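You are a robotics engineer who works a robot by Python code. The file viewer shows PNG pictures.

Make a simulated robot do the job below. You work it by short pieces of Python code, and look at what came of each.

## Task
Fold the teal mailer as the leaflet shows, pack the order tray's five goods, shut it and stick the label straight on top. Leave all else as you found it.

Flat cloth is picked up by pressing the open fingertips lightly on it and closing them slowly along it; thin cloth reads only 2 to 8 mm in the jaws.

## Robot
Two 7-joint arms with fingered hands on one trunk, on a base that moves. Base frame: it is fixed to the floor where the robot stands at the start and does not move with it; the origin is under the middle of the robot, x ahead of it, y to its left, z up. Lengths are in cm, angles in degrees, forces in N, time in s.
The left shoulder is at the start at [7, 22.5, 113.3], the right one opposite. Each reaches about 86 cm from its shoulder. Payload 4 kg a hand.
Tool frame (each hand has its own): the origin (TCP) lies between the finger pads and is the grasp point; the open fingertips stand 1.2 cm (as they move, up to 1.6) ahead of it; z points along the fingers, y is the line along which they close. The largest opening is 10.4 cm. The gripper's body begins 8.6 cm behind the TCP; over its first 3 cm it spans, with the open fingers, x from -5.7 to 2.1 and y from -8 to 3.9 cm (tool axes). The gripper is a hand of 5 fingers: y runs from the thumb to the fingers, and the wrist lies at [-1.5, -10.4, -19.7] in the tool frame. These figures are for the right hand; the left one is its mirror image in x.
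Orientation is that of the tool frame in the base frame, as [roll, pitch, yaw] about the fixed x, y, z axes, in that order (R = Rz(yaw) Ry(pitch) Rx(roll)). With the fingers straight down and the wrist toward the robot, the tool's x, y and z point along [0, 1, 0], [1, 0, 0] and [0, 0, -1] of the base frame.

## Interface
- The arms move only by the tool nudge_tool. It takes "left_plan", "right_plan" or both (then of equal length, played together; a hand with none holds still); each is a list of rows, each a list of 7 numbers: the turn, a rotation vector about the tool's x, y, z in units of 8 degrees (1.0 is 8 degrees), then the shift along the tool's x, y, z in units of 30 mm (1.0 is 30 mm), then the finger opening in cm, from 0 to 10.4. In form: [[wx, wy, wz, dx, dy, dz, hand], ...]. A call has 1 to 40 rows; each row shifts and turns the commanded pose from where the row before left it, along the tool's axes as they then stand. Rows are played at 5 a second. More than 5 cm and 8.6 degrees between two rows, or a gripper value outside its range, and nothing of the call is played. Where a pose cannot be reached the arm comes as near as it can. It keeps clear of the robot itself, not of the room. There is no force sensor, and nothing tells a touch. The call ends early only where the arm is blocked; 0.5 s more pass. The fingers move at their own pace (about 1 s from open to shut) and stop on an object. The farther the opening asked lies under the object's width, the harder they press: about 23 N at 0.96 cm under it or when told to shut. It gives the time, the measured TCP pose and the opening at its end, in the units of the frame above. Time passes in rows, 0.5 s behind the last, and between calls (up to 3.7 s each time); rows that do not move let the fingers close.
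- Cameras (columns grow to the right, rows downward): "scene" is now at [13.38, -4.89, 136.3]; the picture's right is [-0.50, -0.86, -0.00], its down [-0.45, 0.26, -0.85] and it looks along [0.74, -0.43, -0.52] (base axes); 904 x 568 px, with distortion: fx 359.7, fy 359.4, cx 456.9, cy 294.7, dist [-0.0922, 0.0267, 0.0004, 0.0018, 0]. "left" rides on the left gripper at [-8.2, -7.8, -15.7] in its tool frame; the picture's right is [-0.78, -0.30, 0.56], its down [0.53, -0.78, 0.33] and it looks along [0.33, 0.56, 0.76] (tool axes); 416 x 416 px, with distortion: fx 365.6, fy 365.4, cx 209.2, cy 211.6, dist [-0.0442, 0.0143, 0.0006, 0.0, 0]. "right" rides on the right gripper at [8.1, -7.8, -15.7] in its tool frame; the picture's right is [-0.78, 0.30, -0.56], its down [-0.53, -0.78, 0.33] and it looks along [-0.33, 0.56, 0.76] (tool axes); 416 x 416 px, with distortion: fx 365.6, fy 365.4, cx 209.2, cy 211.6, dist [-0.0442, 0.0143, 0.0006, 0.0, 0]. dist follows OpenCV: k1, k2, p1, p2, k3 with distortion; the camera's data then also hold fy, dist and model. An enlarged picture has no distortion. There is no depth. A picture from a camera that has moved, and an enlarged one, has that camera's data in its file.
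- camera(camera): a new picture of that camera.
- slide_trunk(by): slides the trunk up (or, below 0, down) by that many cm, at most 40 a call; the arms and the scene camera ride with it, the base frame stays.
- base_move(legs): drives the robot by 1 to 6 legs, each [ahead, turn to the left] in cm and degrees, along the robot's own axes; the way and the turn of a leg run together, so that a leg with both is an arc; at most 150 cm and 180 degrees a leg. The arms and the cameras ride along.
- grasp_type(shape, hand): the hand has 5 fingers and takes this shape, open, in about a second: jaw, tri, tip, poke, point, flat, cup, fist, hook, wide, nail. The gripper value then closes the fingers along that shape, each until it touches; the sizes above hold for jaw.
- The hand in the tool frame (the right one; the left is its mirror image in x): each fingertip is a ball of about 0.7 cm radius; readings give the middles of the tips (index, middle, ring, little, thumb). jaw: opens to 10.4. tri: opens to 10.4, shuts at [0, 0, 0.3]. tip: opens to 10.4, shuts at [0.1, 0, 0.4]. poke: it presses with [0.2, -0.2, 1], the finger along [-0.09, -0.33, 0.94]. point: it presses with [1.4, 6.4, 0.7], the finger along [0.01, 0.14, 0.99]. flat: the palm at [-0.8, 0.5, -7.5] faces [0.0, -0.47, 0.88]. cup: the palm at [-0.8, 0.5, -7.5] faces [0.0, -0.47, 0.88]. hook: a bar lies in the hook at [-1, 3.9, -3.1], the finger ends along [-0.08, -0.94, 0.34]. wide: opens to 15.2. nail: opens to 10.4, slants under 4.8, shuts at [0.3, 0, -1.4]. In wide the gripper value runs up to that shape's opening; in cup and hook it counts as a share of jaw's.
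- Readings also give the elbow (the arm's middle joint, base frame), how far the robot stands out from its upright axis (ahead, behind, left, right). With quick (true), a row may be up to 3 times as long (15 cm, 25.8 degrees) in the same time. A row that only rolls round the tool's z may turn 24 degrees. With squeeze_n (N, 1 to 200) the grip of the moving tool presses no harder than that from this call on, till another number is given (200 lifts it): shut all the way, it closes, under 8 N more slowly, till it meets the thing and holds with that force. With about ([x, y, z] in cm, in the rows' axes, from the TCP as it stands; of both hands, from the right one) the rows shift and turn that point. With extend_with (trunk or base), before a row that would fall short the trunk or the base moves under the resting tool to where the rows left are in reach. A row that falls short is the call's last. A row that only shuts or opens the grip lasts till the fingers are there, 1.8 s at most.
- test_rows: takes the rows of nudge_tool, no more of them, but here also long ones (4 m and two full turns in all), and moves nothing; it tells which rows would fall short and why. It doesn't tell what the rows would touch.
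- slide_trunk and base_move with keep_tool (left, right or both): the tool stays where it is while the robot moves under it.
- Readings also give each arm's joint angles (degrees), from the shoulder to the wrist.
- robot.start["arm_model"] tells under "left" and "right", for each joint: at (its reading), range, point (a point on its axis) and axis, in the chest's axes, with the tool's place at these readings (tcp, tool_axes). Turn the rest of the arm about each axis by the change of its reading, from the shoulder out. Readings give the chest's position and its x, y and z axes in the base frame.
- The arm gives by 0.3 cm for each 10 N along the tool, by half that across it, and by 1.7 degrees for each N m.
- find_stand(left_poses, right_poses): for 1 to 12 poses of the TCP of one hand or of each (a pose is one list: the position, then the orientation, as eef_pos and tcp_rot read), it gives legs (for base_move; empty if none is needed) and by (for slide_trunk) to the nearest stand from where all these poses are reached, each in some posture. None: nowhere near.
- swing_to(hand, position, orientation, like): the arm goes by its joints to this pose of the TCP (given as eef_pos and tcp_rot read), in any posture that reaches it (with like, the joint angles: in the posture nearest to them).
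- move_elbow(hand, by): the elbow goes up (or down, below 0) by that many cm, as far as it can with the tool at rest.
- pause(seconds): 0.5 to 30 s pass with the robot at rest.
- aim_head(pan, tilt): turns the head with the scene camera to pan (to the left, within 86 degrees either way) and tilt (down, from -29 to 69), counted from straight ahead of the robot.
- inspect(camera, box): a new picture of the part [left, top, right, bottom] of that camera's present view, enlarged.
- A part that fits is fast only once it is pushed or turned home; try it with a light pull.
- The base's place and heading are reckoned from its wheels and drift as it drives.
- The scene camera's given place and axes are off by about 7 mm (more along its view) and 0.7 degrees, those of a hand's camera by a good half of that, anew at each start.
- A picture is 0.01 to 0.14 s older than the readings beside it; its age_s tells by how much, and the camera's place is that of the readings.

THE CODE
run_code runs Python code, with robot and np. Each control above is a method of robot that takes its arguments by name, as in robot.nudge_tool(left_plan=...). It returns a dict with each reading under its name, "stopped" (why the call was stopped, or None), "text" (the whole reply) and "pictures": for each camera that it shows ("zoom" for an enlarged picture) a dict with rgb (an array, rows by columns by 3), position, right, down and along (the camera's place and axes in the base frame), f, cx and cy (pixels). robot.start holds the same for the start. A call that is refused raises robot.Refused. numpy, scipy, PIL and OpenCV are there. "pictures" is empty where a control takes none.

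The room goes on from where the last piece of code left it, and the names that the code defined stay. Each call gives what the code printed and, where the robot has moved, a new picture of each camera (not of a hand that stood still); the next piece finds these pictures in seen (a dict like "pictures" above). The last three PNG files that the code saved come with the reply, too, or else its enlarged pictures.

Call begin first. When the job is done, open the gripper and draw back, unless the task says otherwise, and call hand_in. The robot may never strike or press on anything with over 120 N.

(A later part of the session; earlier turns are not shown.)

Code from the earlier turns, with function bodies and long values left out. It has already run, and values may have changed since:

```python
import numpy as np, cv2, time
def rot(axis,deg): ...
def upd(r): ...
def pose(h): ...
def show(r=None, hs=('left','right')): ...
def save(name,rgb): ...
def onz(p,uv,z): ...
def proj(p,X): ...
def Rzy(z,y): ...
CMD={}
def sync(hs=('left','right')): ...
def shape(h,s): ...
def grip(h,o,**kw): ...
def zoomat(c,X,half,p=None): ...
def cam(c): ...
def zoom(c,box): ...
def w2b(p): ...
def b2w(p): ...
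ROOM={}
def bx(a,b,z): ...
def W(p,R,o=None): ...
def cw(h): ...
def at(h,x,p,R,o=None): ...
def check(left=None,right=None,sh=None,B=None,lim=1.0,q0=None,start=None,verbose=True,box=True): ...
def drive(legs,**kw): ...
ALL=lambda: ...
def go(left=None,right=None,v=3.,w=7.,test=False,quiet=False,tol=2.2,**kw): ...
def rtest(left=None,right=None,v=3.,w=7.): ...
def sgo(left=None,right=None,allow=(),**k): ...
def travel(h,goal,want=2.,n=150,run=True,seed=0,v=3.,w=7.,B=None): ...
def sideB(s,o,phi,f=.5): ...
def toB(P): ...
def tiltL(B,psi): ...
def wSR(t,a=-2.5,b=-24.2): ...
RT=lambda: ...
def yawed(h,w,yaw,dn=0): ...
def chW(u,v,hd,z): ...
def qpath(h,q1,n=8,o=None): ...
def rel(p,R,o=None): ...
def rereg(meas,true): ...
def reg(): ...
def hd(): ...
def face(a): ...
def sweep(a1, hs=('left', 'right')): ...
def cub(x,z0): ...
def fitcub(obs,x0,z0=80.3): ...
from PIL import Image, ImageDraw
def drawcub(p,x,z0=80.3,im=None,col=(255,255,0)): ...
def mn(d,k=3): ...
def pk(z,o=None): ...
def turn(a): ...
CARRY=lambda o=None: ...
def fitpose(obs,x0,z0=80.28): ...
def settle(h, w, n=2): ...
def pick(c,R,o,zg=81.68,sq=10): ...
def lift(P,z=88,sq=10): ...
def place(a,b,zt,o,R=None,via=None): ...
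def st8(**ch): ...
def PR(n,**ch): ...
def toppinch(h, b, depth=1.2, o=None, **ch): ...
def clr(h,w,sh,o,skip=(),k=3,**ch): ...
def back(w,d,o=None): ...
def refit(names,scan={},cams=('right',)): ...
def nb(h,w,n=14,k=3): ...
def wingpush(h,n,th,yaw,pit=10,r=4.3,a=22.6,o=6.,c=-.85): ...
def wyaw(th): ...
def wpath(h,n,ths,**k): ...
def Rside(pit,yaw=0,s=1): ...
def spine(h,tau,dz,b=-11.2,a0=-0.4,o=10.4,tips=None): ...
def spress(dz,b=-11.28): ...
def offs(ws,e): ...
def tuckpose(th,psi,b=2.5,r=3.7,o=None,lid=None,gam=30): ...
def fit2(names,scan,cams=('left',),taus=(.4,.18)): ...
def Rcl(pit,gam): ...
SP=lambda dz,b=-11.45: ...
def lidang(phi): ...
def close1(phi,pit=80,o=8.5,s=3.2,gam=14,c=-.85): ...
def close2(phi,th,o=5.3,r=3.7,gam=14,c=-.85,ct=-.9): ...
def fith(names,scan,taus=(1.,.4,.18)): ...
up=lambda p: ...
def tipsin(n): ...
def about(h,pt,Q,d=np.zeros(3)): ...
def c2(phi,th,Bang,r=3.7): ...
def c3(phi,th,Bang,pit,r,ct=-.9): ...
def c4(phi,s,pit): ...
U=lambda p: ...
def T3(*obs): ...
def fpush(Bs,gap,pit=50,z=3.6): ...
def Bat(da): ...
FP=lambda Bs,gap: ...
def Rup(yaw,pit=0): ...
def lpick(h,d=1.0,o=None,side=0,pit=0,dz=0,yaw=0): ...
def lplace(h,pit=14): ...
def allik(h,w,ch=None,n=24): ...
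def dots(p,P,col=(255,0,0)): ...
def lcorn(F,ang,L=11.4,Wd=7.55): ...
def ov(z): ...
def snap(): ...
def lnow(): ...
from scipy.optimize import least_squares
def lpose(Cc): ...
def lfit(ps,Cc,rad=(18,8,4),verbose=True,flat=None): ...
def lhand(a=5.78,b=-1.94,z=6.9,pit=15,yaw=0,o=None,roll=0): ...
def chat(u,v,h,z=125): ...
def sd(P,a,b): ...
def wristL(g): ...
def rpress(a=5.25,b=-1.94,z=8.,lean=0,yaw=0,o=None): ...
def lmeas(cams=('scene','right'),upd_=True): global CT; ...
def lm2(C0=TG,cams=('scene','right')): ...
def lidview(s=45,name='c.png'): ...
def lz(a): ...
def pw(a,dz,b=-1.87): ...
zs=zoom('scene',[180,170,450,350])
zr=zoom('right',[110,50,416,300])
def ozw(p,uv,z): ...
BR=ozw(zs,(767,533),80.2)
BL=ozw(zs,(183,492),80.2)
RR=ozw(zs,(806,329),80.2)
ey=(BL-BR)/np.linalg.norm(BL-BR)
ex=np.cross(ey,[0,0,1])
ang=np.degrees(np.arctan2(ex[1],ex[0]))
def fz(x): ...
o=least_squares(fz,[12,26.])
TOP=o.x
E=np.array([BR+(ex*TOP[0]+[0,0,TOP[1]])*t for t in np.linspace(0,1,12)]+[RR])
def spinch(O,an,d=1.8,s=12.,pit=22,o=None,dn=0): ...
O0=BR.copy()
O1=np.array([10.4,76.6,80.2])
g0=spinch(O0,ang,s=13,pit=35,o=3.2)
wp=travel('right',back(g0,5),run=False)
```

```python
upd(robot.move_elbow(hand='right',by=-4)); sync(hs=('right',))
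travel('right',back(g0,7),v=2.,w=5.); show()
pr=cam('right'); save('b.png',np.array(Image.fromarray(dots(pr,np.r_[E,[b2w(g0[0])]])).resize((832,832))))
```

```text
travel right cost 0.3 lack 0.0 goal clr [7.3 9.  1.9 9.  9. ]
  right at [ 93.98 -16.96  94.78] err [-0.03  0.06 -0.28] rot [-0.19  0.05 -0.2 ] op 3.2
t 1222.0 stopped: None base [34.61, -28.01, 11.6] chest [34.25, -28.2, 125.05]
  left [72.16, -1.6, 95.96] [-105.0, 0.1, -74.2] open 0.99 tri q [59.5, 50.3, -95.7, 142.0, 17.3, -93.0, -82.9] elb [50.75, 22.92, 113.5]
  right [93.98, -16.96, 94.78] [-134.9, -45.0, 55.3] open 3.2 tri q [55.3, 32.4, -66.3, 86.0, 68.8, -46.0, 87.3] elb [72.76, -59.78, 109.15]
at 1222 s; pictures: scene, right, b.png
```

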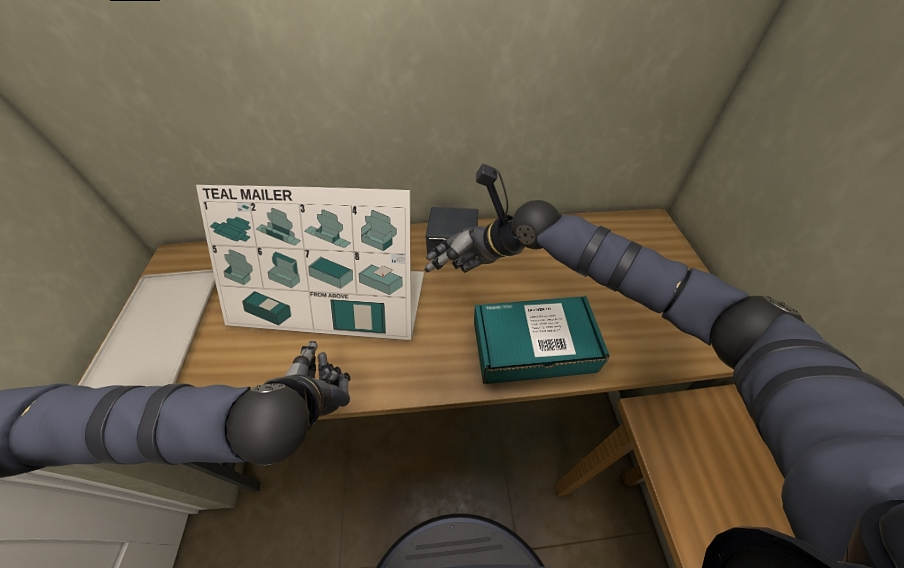

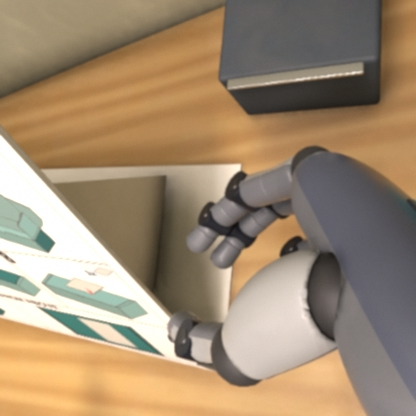

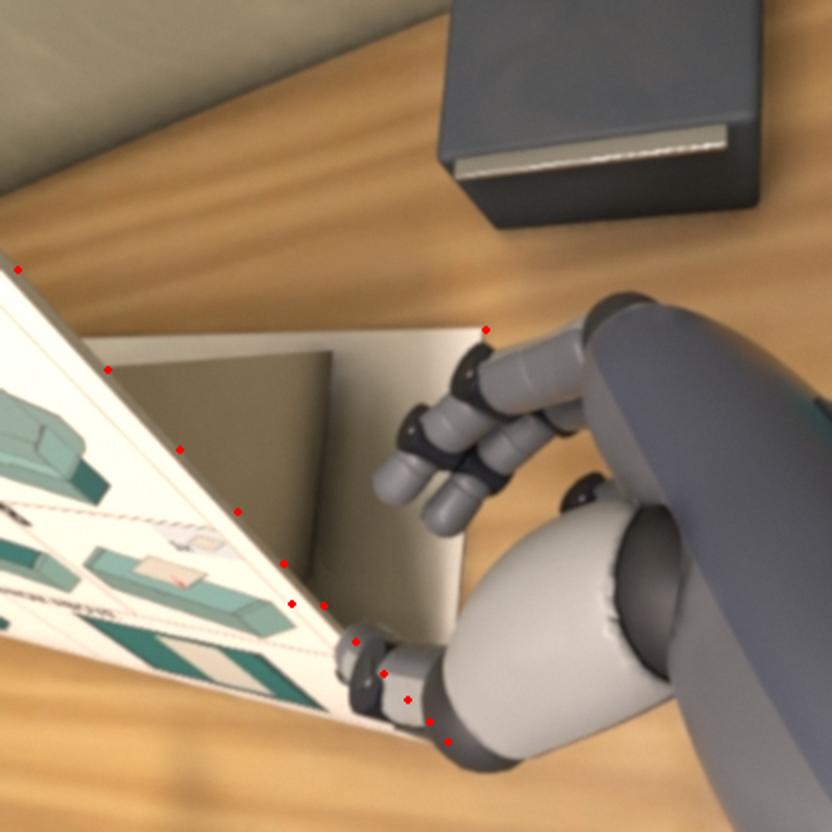

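```python
g0=spinch(O0,ang,s=13,pit=35,o=3.2,d=2.0,dn=.05); EZ=np.array([0,0,.25])
go(right=(g0[0]+EZ,g0[1],3.2),v=1.2); print(pose('right')[0]-g0[0])
grip('right',1.0,squeeze_n=5); grip('right',0.,squeeze_n=5); upd(robot.pause(seconds=.5)); show(hs=('right',))
def standnow(name='a.png'):
    zs=zoom('scene',[180,170,450,350]); Q=rot([0,0,1],-17.6); 
    save(name,dots(dict(zs,rgb=dots(zs,[[9.85,76.9,80.2],[22.6,117.2,80.2]],(0,255,0))),[BR,BL,RR])); return zs
zs=standnow()
```

```text
right at [ 91.89 -11.06  91.77] err [ 0.03  0.06 -0.09] rot [-0.31  0.05 -0.07] op 3.2
[0.03 0.06 0.16]
right open 1.22 tips [[0.76, 1.15, 0.39], [-0.87, 1.19, 0.3], [-2.51, -0.62, -5.49], [-3.63, -0.79, -6.24], [0.04, -1.29, 0.28]]
right open 0.33 tips [[0.83, 0.79, 0.42], [-0.75, 0.7, 0.29], [-2.49, -0.68, -5.95], [-3.64, -0.76, -6.44], [0.01, -0.83, 0.17]]
t 1227.6 stopped: None base [34.61, -28.01, 11.6] chest [34.26, -28.21, 125.05]
  right [91.91, -11.08, 91.75] [-135.2, -45.1, 55.5] open 0.28 tri q [53.0, 24.0, -68.2, 82.2, 59.6, -44.3, 93.4] elb [72.52, -55.01, 107.07]
at 1228 s; pictures: scene, right, a.png
```

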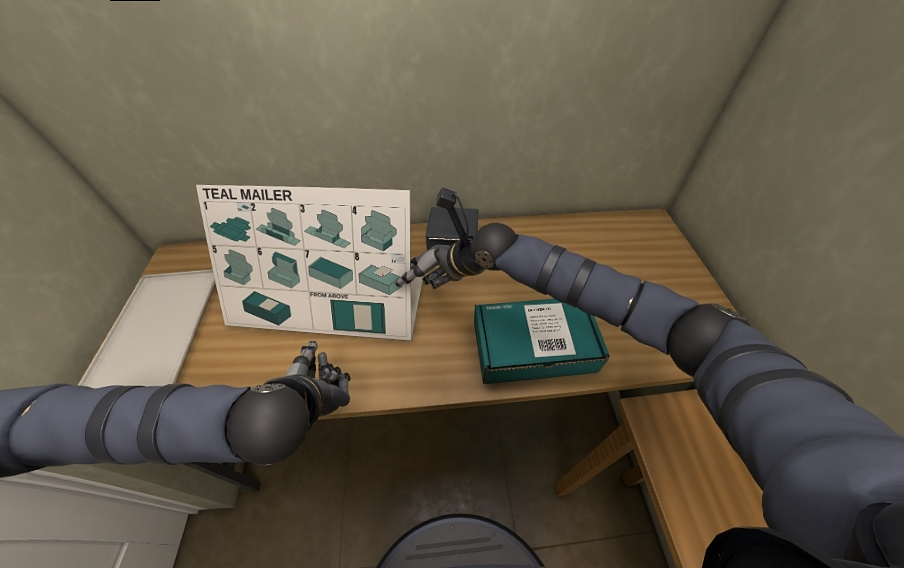

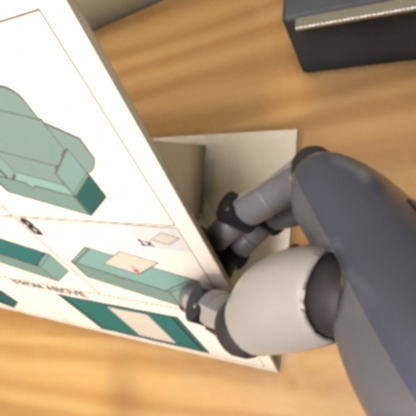

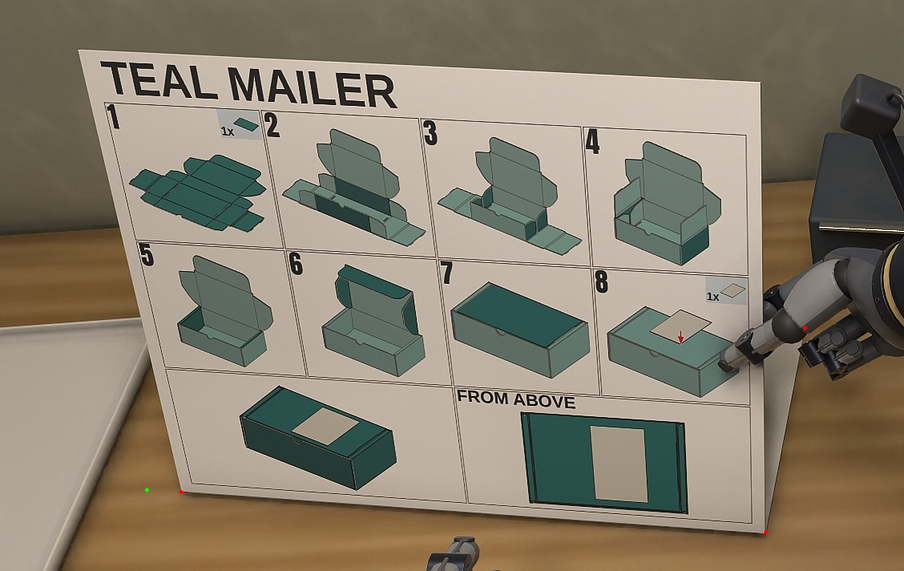

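```python
Oh=(O0+O1)/2; g1=spinch(Oh,(ang-17.6)/2,s=13,pit=35,d=2.0,dn=.05)
go(right=(g1[0]+[0,0,.2],g1[1],None),v=.35,w=1); show(hs=('right',))
def standnow(name='a.png'):
    zs=zoom('scene',[180,170,450,370]); 
    save(name,dots(dict(zs,rgb=dots(zs,[[9.85,76.9,80.2],[22.6,117.2,80.2]],(0,255,0))),[BR,BL,RR])); return zs
zs=standnow()
```

```text
right at [ 89.46 -10.16  91.77] err [-0.09  0.15 -0.04] rot [-0.32 -0.1  -0.16] op 0.29
t 1229.4 stopped: None base [34.61, -28.01, 11.6] chest [34.33, -28.14, 125.13]
  right [89.46, -10.16, 91.77] [-135.2, -45.0, 51.9] open 0.29 tri q [50.6, 24.0, -68.6, 88.6, 48.5, -46.3, 106.1] elb [71.97, -55.04, 105.71]
at 1229 s; pictures: scene, right, a.png
```

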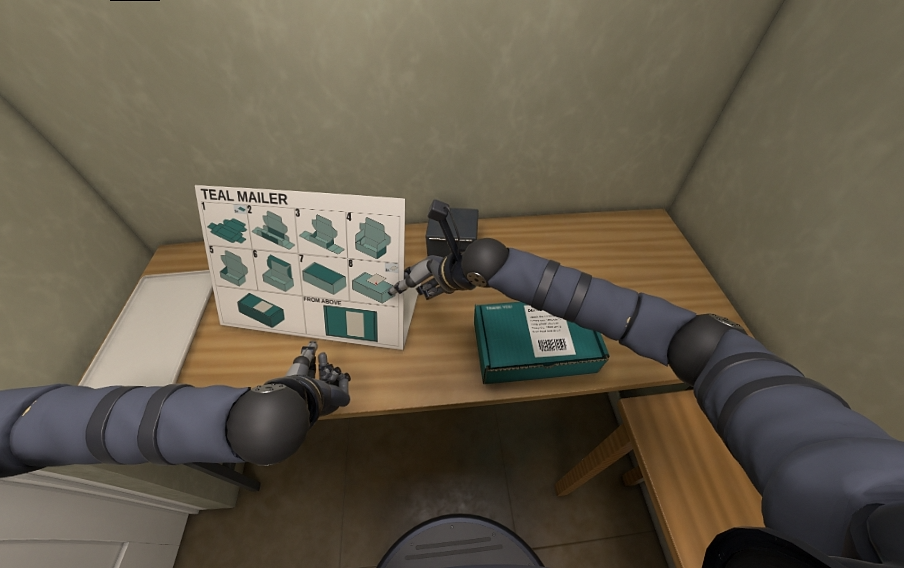

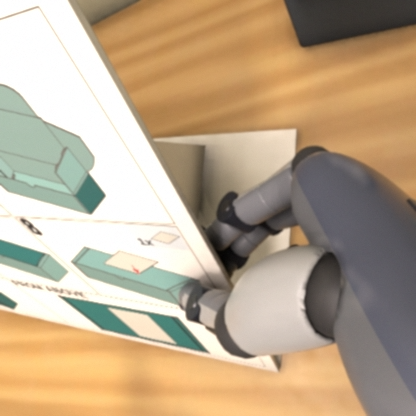

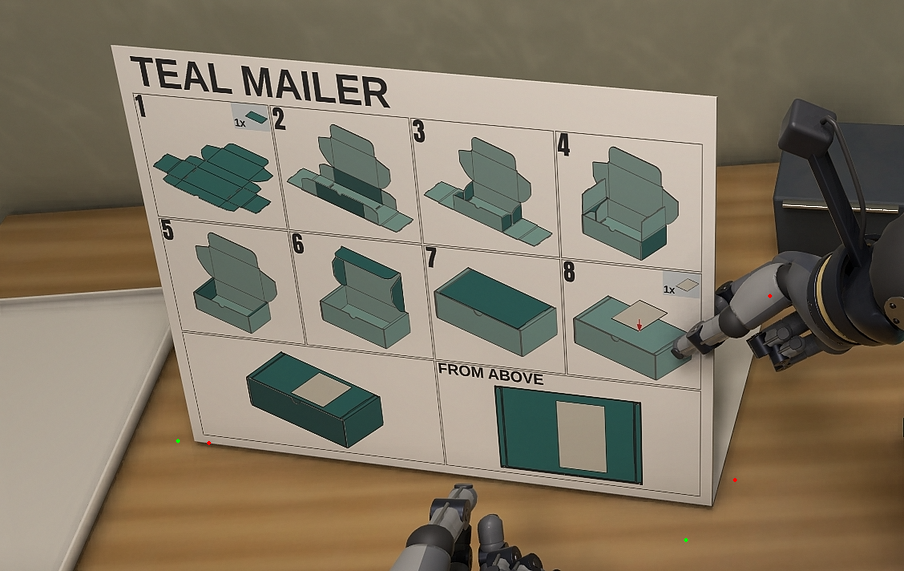

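```python
g2=spinch(np.array([9.85,76.9,80.2]),-17.6,s=13,pit=35,d=2.0,dn=.05)
go(right=(g2[0]+[0,0,.2],g2[1],None),v=.35,w=1); show(hs=('right',))
zs=standnow()
```

```text
right at [86.64 -9.38 91.73] err [ 0.03 -0.05 -0.08] rot [-0.13 -0.16 -0.14] op 0.15
t 1231.6 stopped: None base [34.61, -28.01, 11.6] chest [34.32, -28.17, 125.13]
  right [86.64, -9.38, 91.73] [-135.1, -45.2, 48.2] open 0.15 tri q [46.4, 23.1, -67.5, 95.2, 37.2, -50.9, 116.9] elb [70.68, -55.1, 104.03]
at 1232 s; pictures: scene, right, a.png
```

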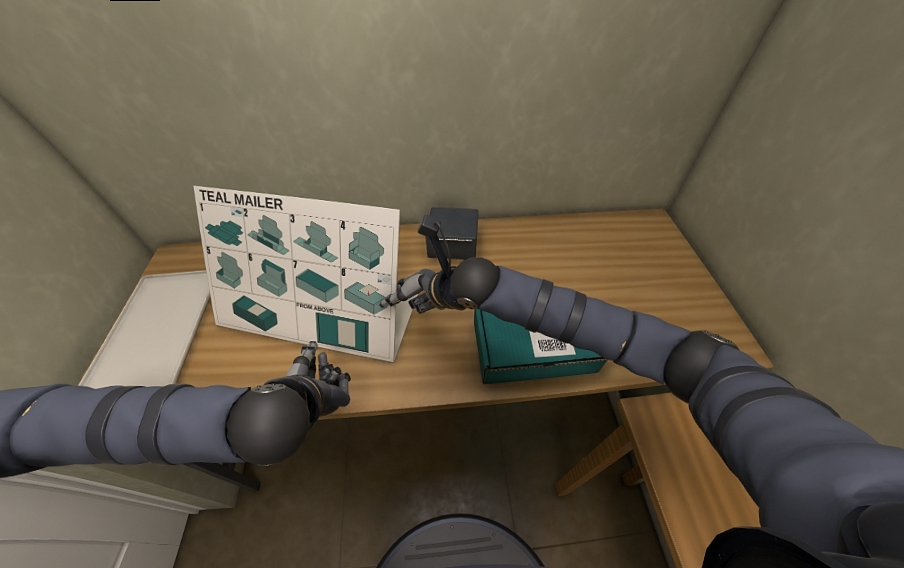

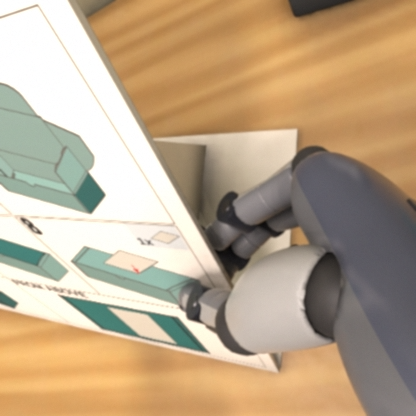

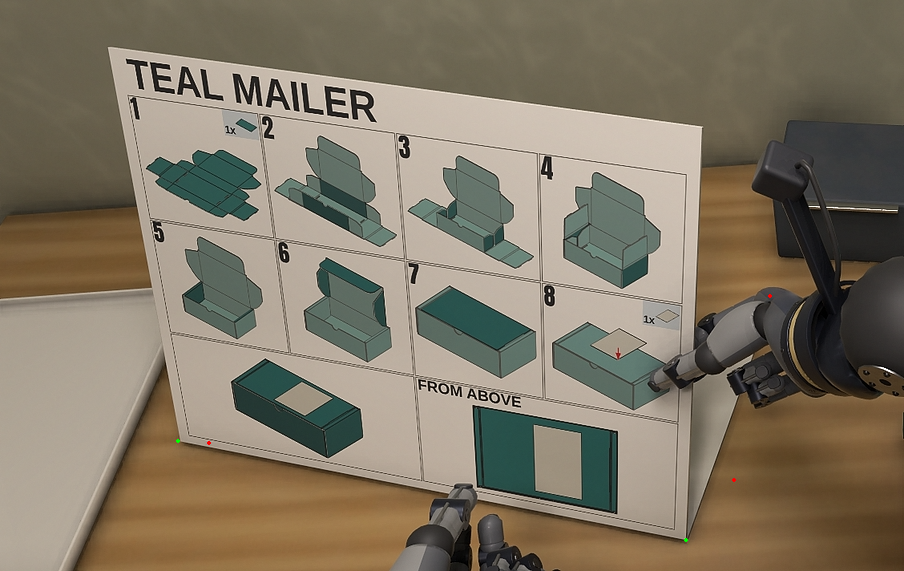

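```python
ROOM['leaflet']=(np.array([9.85,76.9,0.]),-17.6)
grip('right',3.2,squeeze_n=200)
c=CMD['right']; w1=back((c[0],c[1],None),7); w2=(w1[0]+w2b(np.array([-3,-6,8.]))-w2b(np.zeros(3)),w1[1],None)
sgo(right=[w1,w2],v=1.5,allow=('leaflet',)); show()
zs=standnow()
for h in ('left','right'): print(h,clr(h,CMD[h],'jaw',10.4))
```

```text
right open 3.11 tips [[0.79, 2.38, 0.33], [-0.97, 2.29, 0.41], [-2.49, -0.8, -5.6], [-3.76, -0.8, -6.18], [-0.04, -2.48, 0.36]]
 chk right n 10 ikerr 0.0 margin 27 {'leaflet': (-1.6, 'indextip', 0)}
  right at [ 86.19 -21.52 103.33] err [-0.02  0.2   0.05] rot [-0.1  -0.28 -0.22] op 3.12
t 1236.2 stopped: None base [34.61, -28.01, 11.6] chest [34.33, -28.15, 125.14]
  left [72.16, -1.62, 95.97] [-104.9, 0.1, -74.2] open 0.99 tri q [59.4, 50.3, -95.8, 141.9, 17.1, -92.9, -82.9] elb [50.7, 22.74, 113.41]
  right [86.19, -21.52, 103.33] [-135.2, -45.3, 48.2] open 3.12 tri q [53.1, 45.6, -59.8, 116.8, 56.0, -58.3, 114.5] elb [69.92, -66.56, 111.4]
left [(9.5, 'table', 'middletip'), (12.1, 'leaflet', 'ringtip'), (22.4, 'oL', 'littletip')]
right [(9.4, 'leaflet', 'indextip'), (10.6, 'iL', 'littletip'), (10.6, 'oL', 'littletip')]
at 1236 s; pictures: scene, right, a.png
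```

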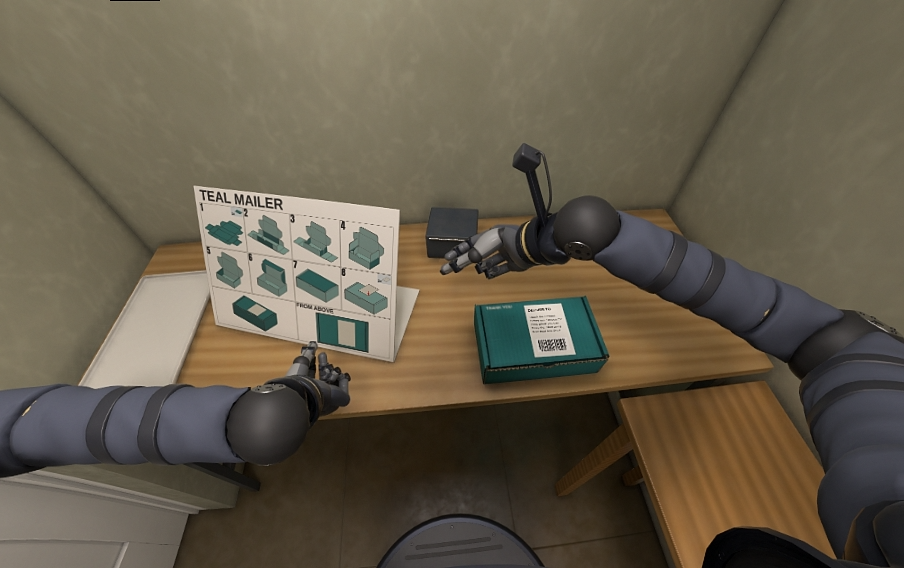

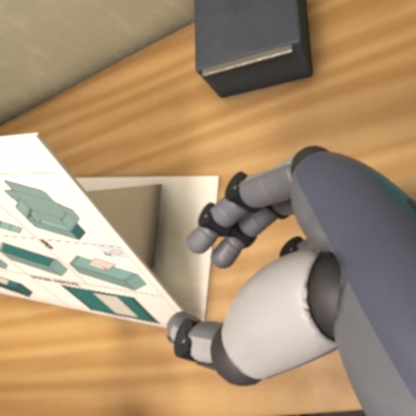

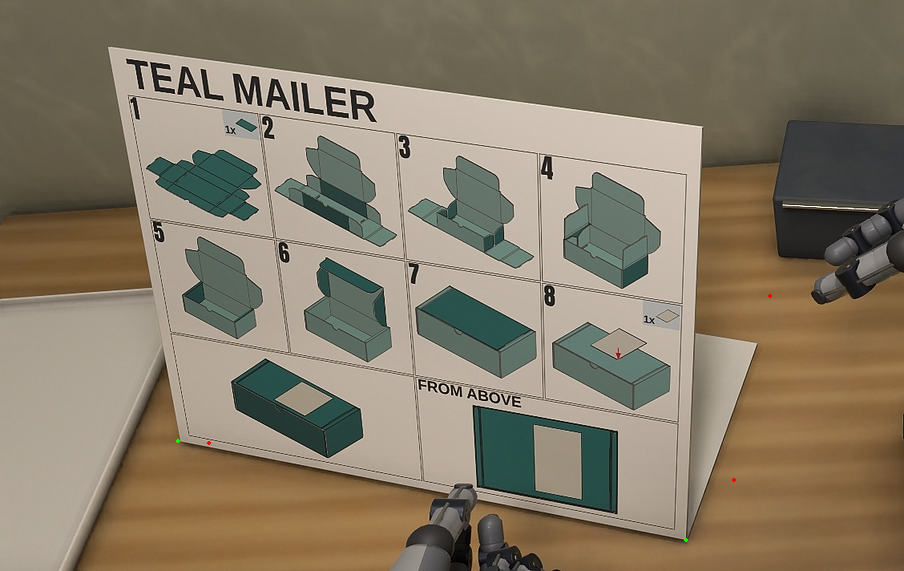

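```python
shape('right','jaw'); shape('left','jaw'); grip('left',10.4,squeeze_n=200); grip('right',10.4)
ims=[]
for pan in (-86,86):
    upd(robot.aim_head(pan=pan,tilt=55)); ims.append(cam('scene')['rgb'])
save('a.png',np.vstack(ims)); upd(robot.aim_head(pan=-10,tilt=42)); print(b2w(np.zeros(3)))
```

```text
right jaw open 9.58 tips [[0.59, 5.75, 0.28], [-1.16, 5.83, 0.4], [-2.58, 5.01, 0.22], [-4.24, 4.67, -1.46], [0.04, -5.88, 0.18]]
left jaw open 9.53 tips [[-0.57, 5.84, 0.33], [1.07, 5.53, 0.52], [2.66, 5.37, 0.19], [4.4, 4.83, -1.43], [0.0, -5.81, 0.17]]
left open 9.58 tips [[-0.66, 5.9, 0.35], [1.07, 5.98, 0.41], [2.78, 5.9, 0.08], [4.33, 5.56, -1.89], [0.0, -5.91, 0.23]]
right open 9.56 tips [[0.6, 5.93, 0.26], [-1.07, 5.92, 0.43], [-2.77, 6.0, -0.01], [-4.29, 5.63, -1.9], [-0.04, -5.91, 0.08]]
[-66.42 102.6    0.  ]
at 1247 s; pictures: scene, right, left, a.png
```

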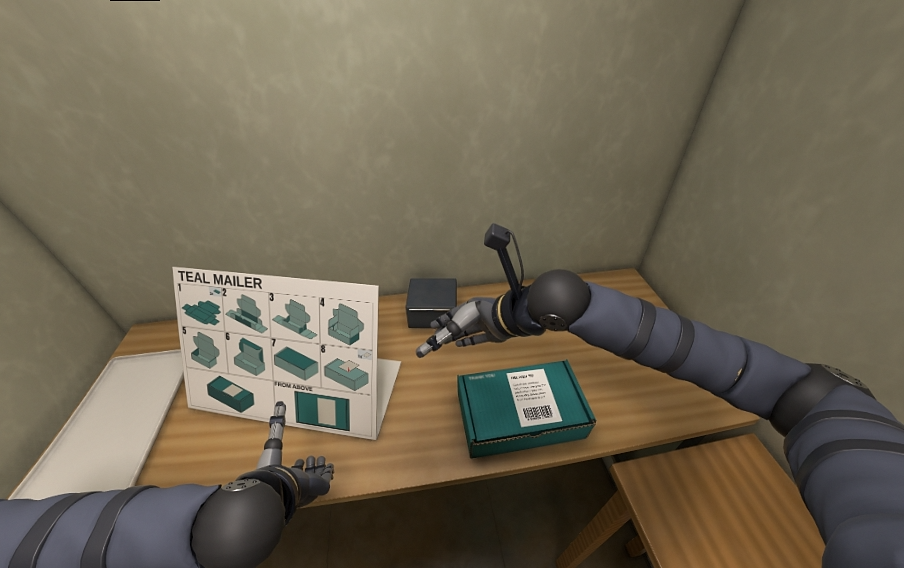

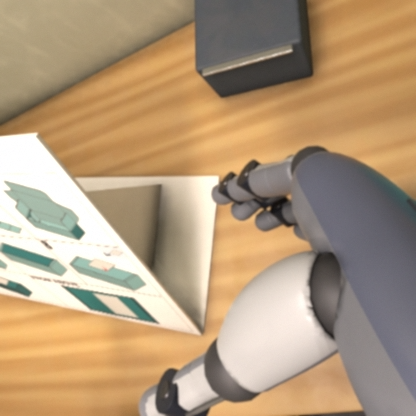

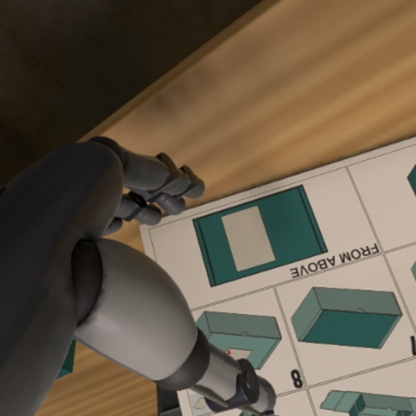

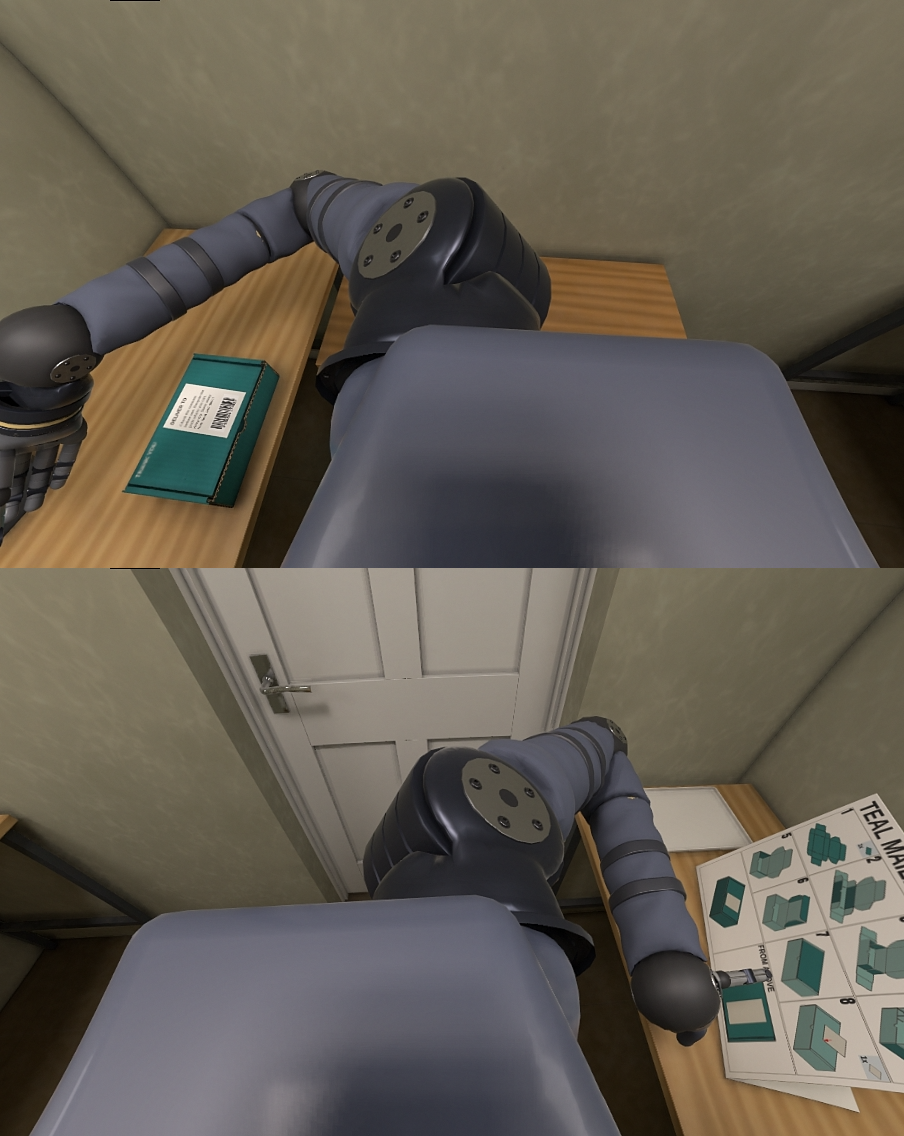

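```python
drive([[-22,0]]); upd(robot.pause(seconds=15)); upd(robot.aim_head(pan=-5,tilt=42))
z=reg(); lidview()
z=zoomat('scene',w2b(ALL()),0); save('a.png',z['rgb'])
z=zoomat('scene',w2b(np.array([[4,121.5,80],[38,141.5,80],[4,141.5,80],[38,121.5,80.]])),25); save('b.png',dots(z,[[4,121.5,81],[38,141.5,81],[4,141.5,81],[38,121.5,81.]])); show()
```

```text
robot [-60.07  68.12 125.21] heading 0.3304267579741449 None 
fit {'u': 10.27, 'v': 48.59, 'th': 0.57} score 48
 rereg da 0.76 shift at mark [-0.29  0.21]
lid L (10.24, -0.26) lid R (-10.18, 0.95) rear (6.62, -0.42) front (-6.79, -1.94)
lab L (2.22, 6.18) lab R (-5.41, -3.09) near (-5.73, 7.68) far (6.5, -8.21)
t 1267.4 stopped: None base [12.86, -32.66, 11.6] chest [12.91, -32.53, 125.1]
  left [50.61, -5.99, 96.03] [-104.9, 0.1, -74.2] open 9.58 jaw q [59.4, 50.3, -95.8, 141.9, 17.1, -92.9, -82.9] elb [29.29, 18.3, 113.48]
  right [64.84, -25.94, 103.34] [-135.0, -45.1, 48.1] open 9.56 jaw q [53.0, 45.5, -59.9, 116.7, 56.1, -58.3, 114.4] elb [48.57, -71.34, 111.28]
at 1271 s; pictures: scene, right, left, c.png, a.png, b.png
```

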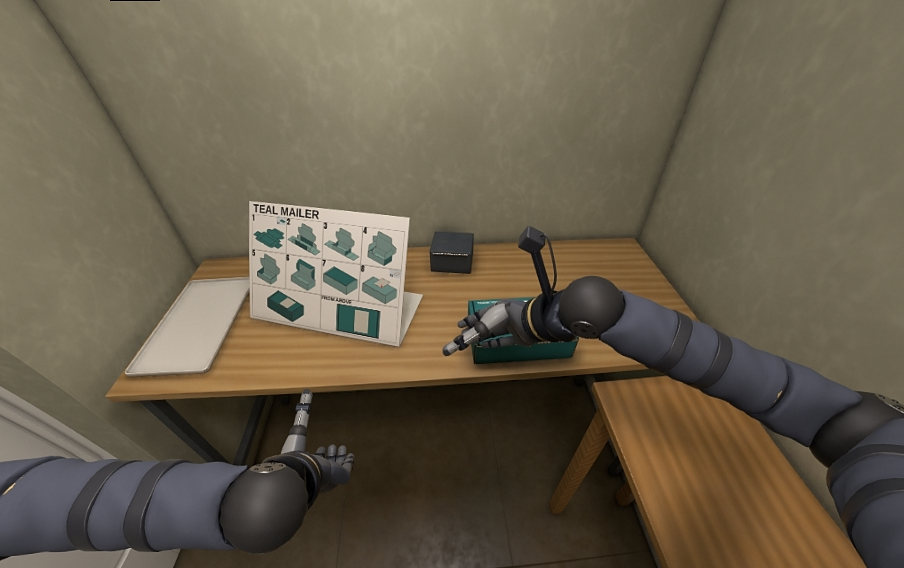

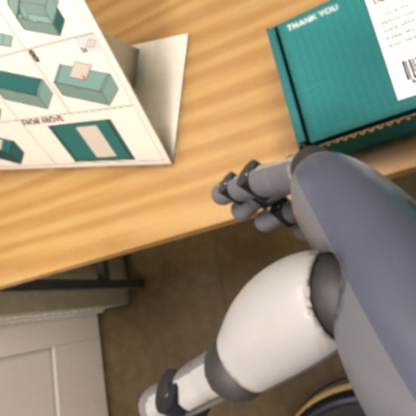

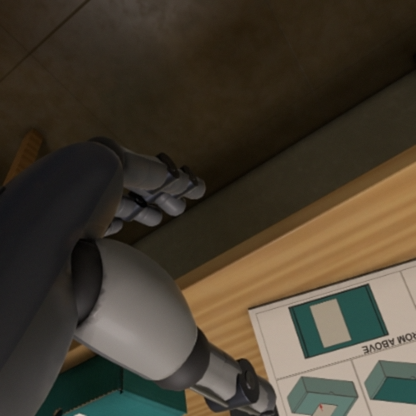

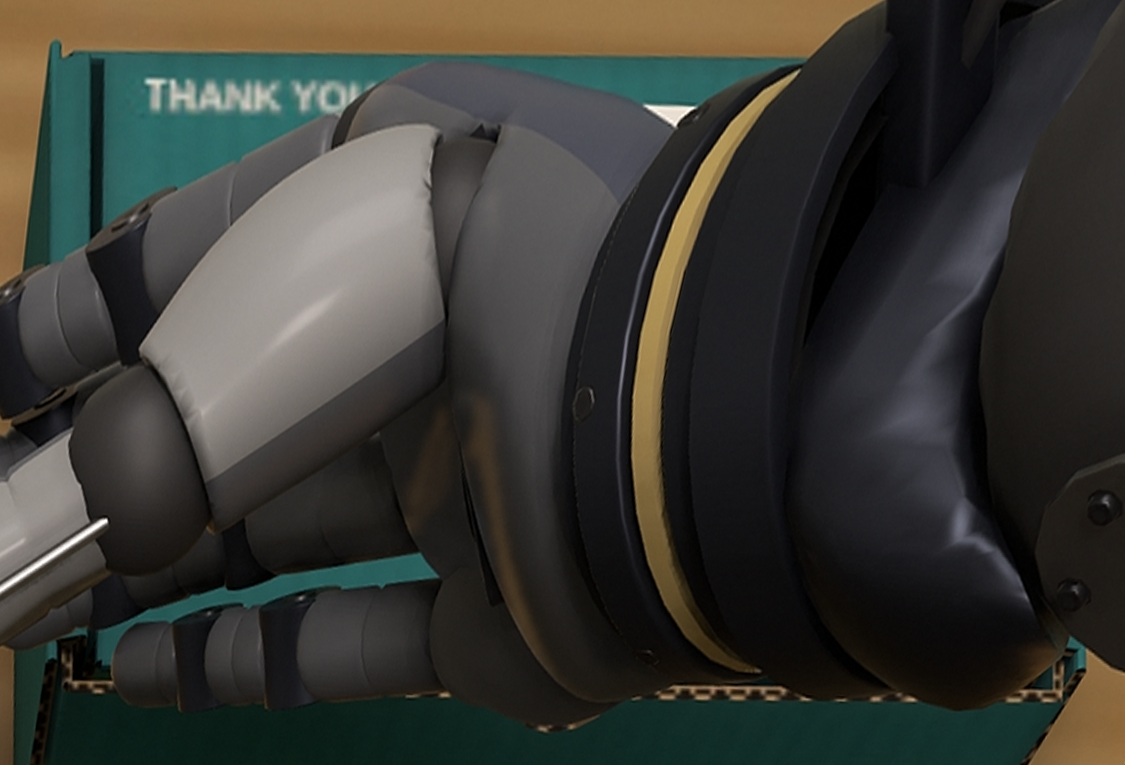

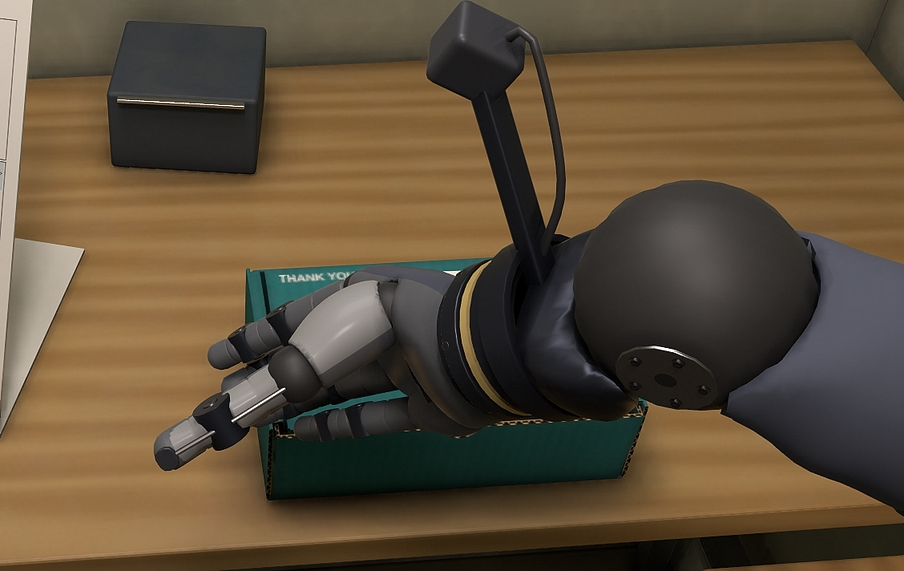

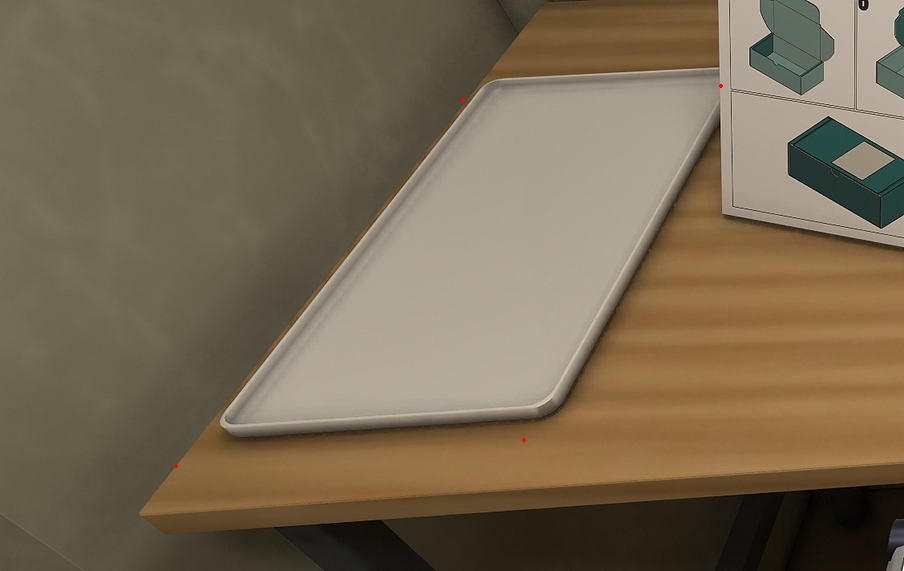

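```python
c=cw('right'); print(c[0])
sgo(right=[W(c[0]+[-9,-3,-9],c[1])],v=2.)
z=reg(); lidview()
z=zoomat('scene',w2b(np.array([bx(a,b,zz) for a in (-8,8) for b in (-12,12) for zz in (0,7)])),6); save('a.png',z['rgb'])
z=zoomat('scene',w2b(np.array([[4,121.5,80],[38,141.5,80],[4,141.5,80],[38,121.5,80.],[9.85,76.9,80.2]])),15); save('b.png',dots(z,[[4,121.5,81],[38,141.5,81],[4,141.5,81],[38,121.5,81.],[9.85,76.9,80.2],[22.6,117.2,80.2]])); show()
```

```text
[ -7.55  64.73 103.19]
 chk right n 7 ikerr 0.0 margin 16 {}
  right at [ 56.41 -30.67  94.43] err [-0.06 -0.1   0.24] rot [ 0. -0.  0.] op 9.56
fit {'u': 10.97, 'v': 48.34, 'th': -0.65} score 133
 rereg da -0.46 shift at mark [ 0.42 -0.04]
lid L (10.3, -0.18) lid R (-10.26, -0.22) rear (6.88, -0.1) front (-6.76, -0.07)
lab L (1.94, -1.61) lab R (-5.68, -1.64) near (-5.59, -1.54) far (5.85, -1.71)
t 1274.9 stopped: None base [12.86, -32.66, 11.6] chest [12.92, -32.52, 125.1]
  left [50.61, -5.98, 96.02] [-105.0, 0.1, -74.2] open 9.58 jaw q [59.4, 50.3, -95.8, 141.9, 17.1, -92.9, -82.9] elb [29.29, 18.3, 113.48]
  right [56.41, -30.67, 94.43] [-135.0, -45.1, 48.1] open 9.56 jaw q [33.7, 56.3, -61.7, 127.7, 39.0, -47.0, 120.0] elb [40.9, -76.77, 109.22]
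at 1278 s; pictures: scene, right, c.png, a.png, b.png
```

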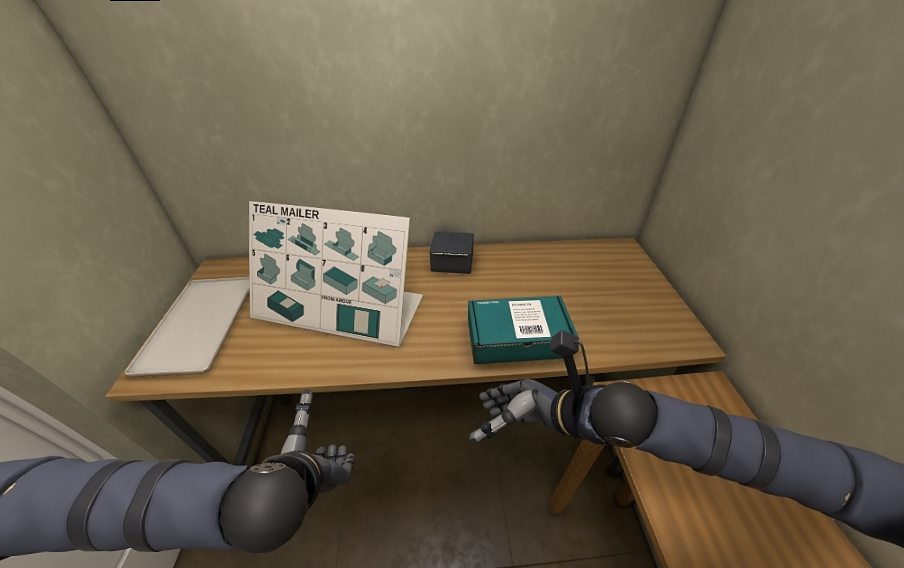

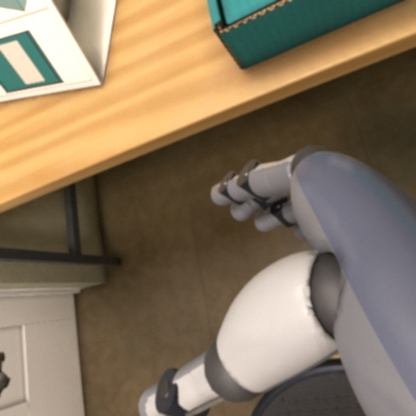

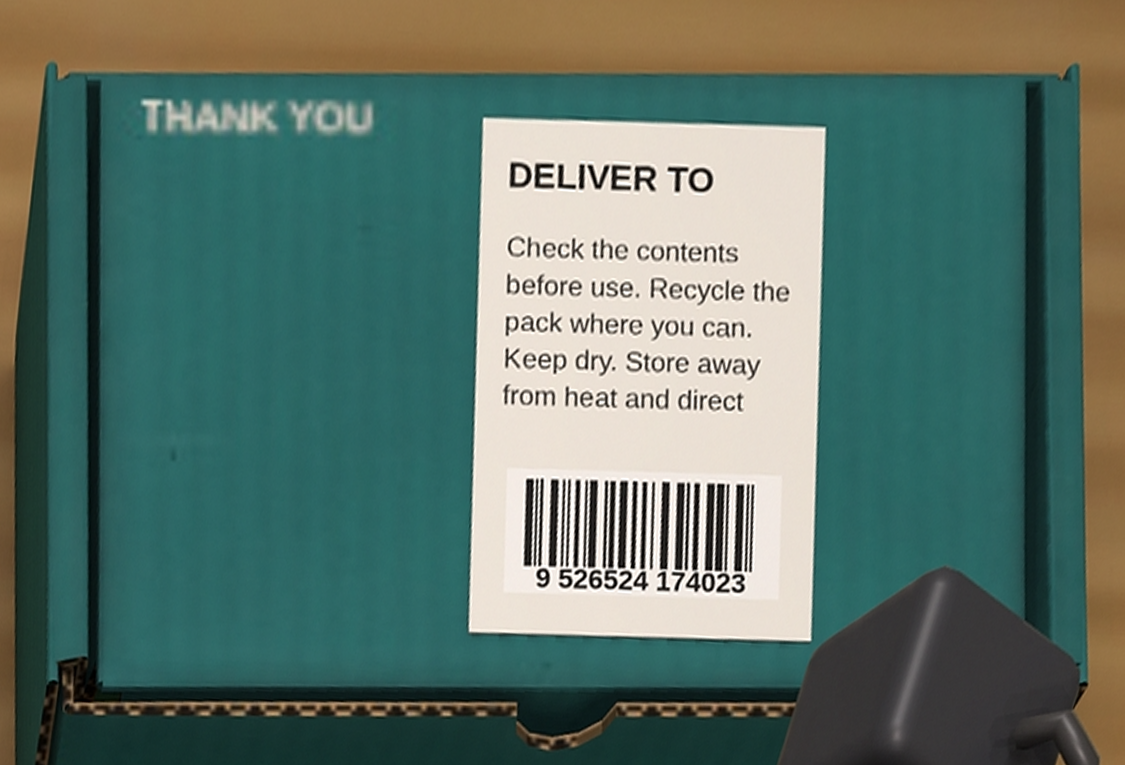

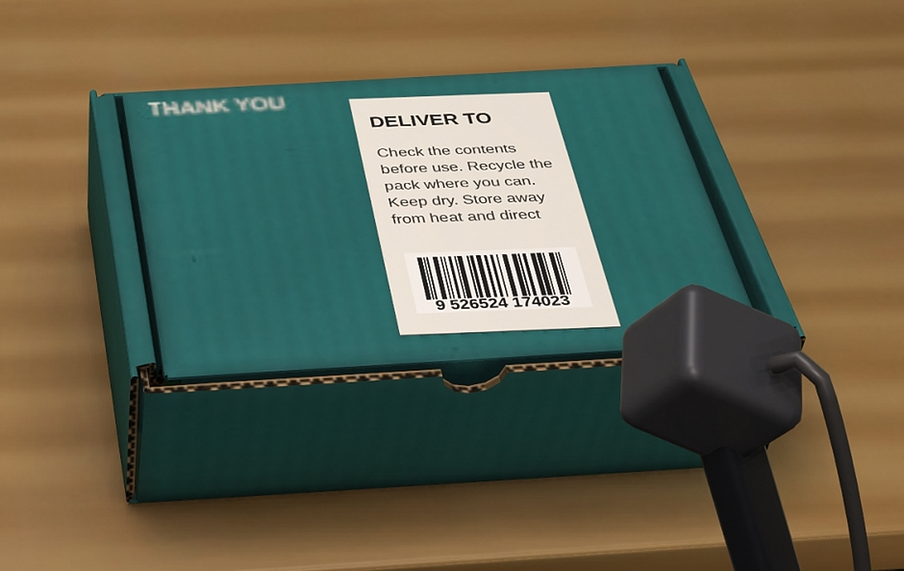

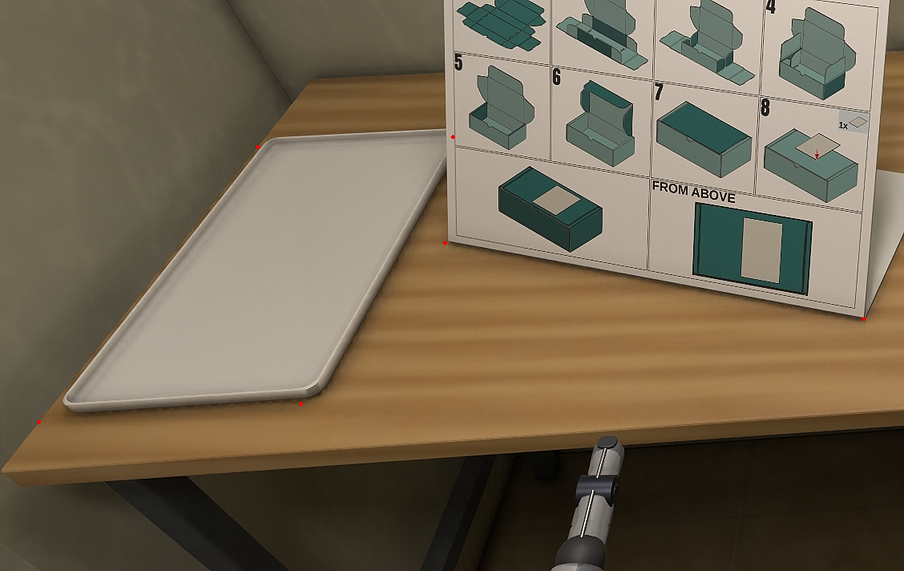

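Request:
hand_in()

```text
Handed in.
```

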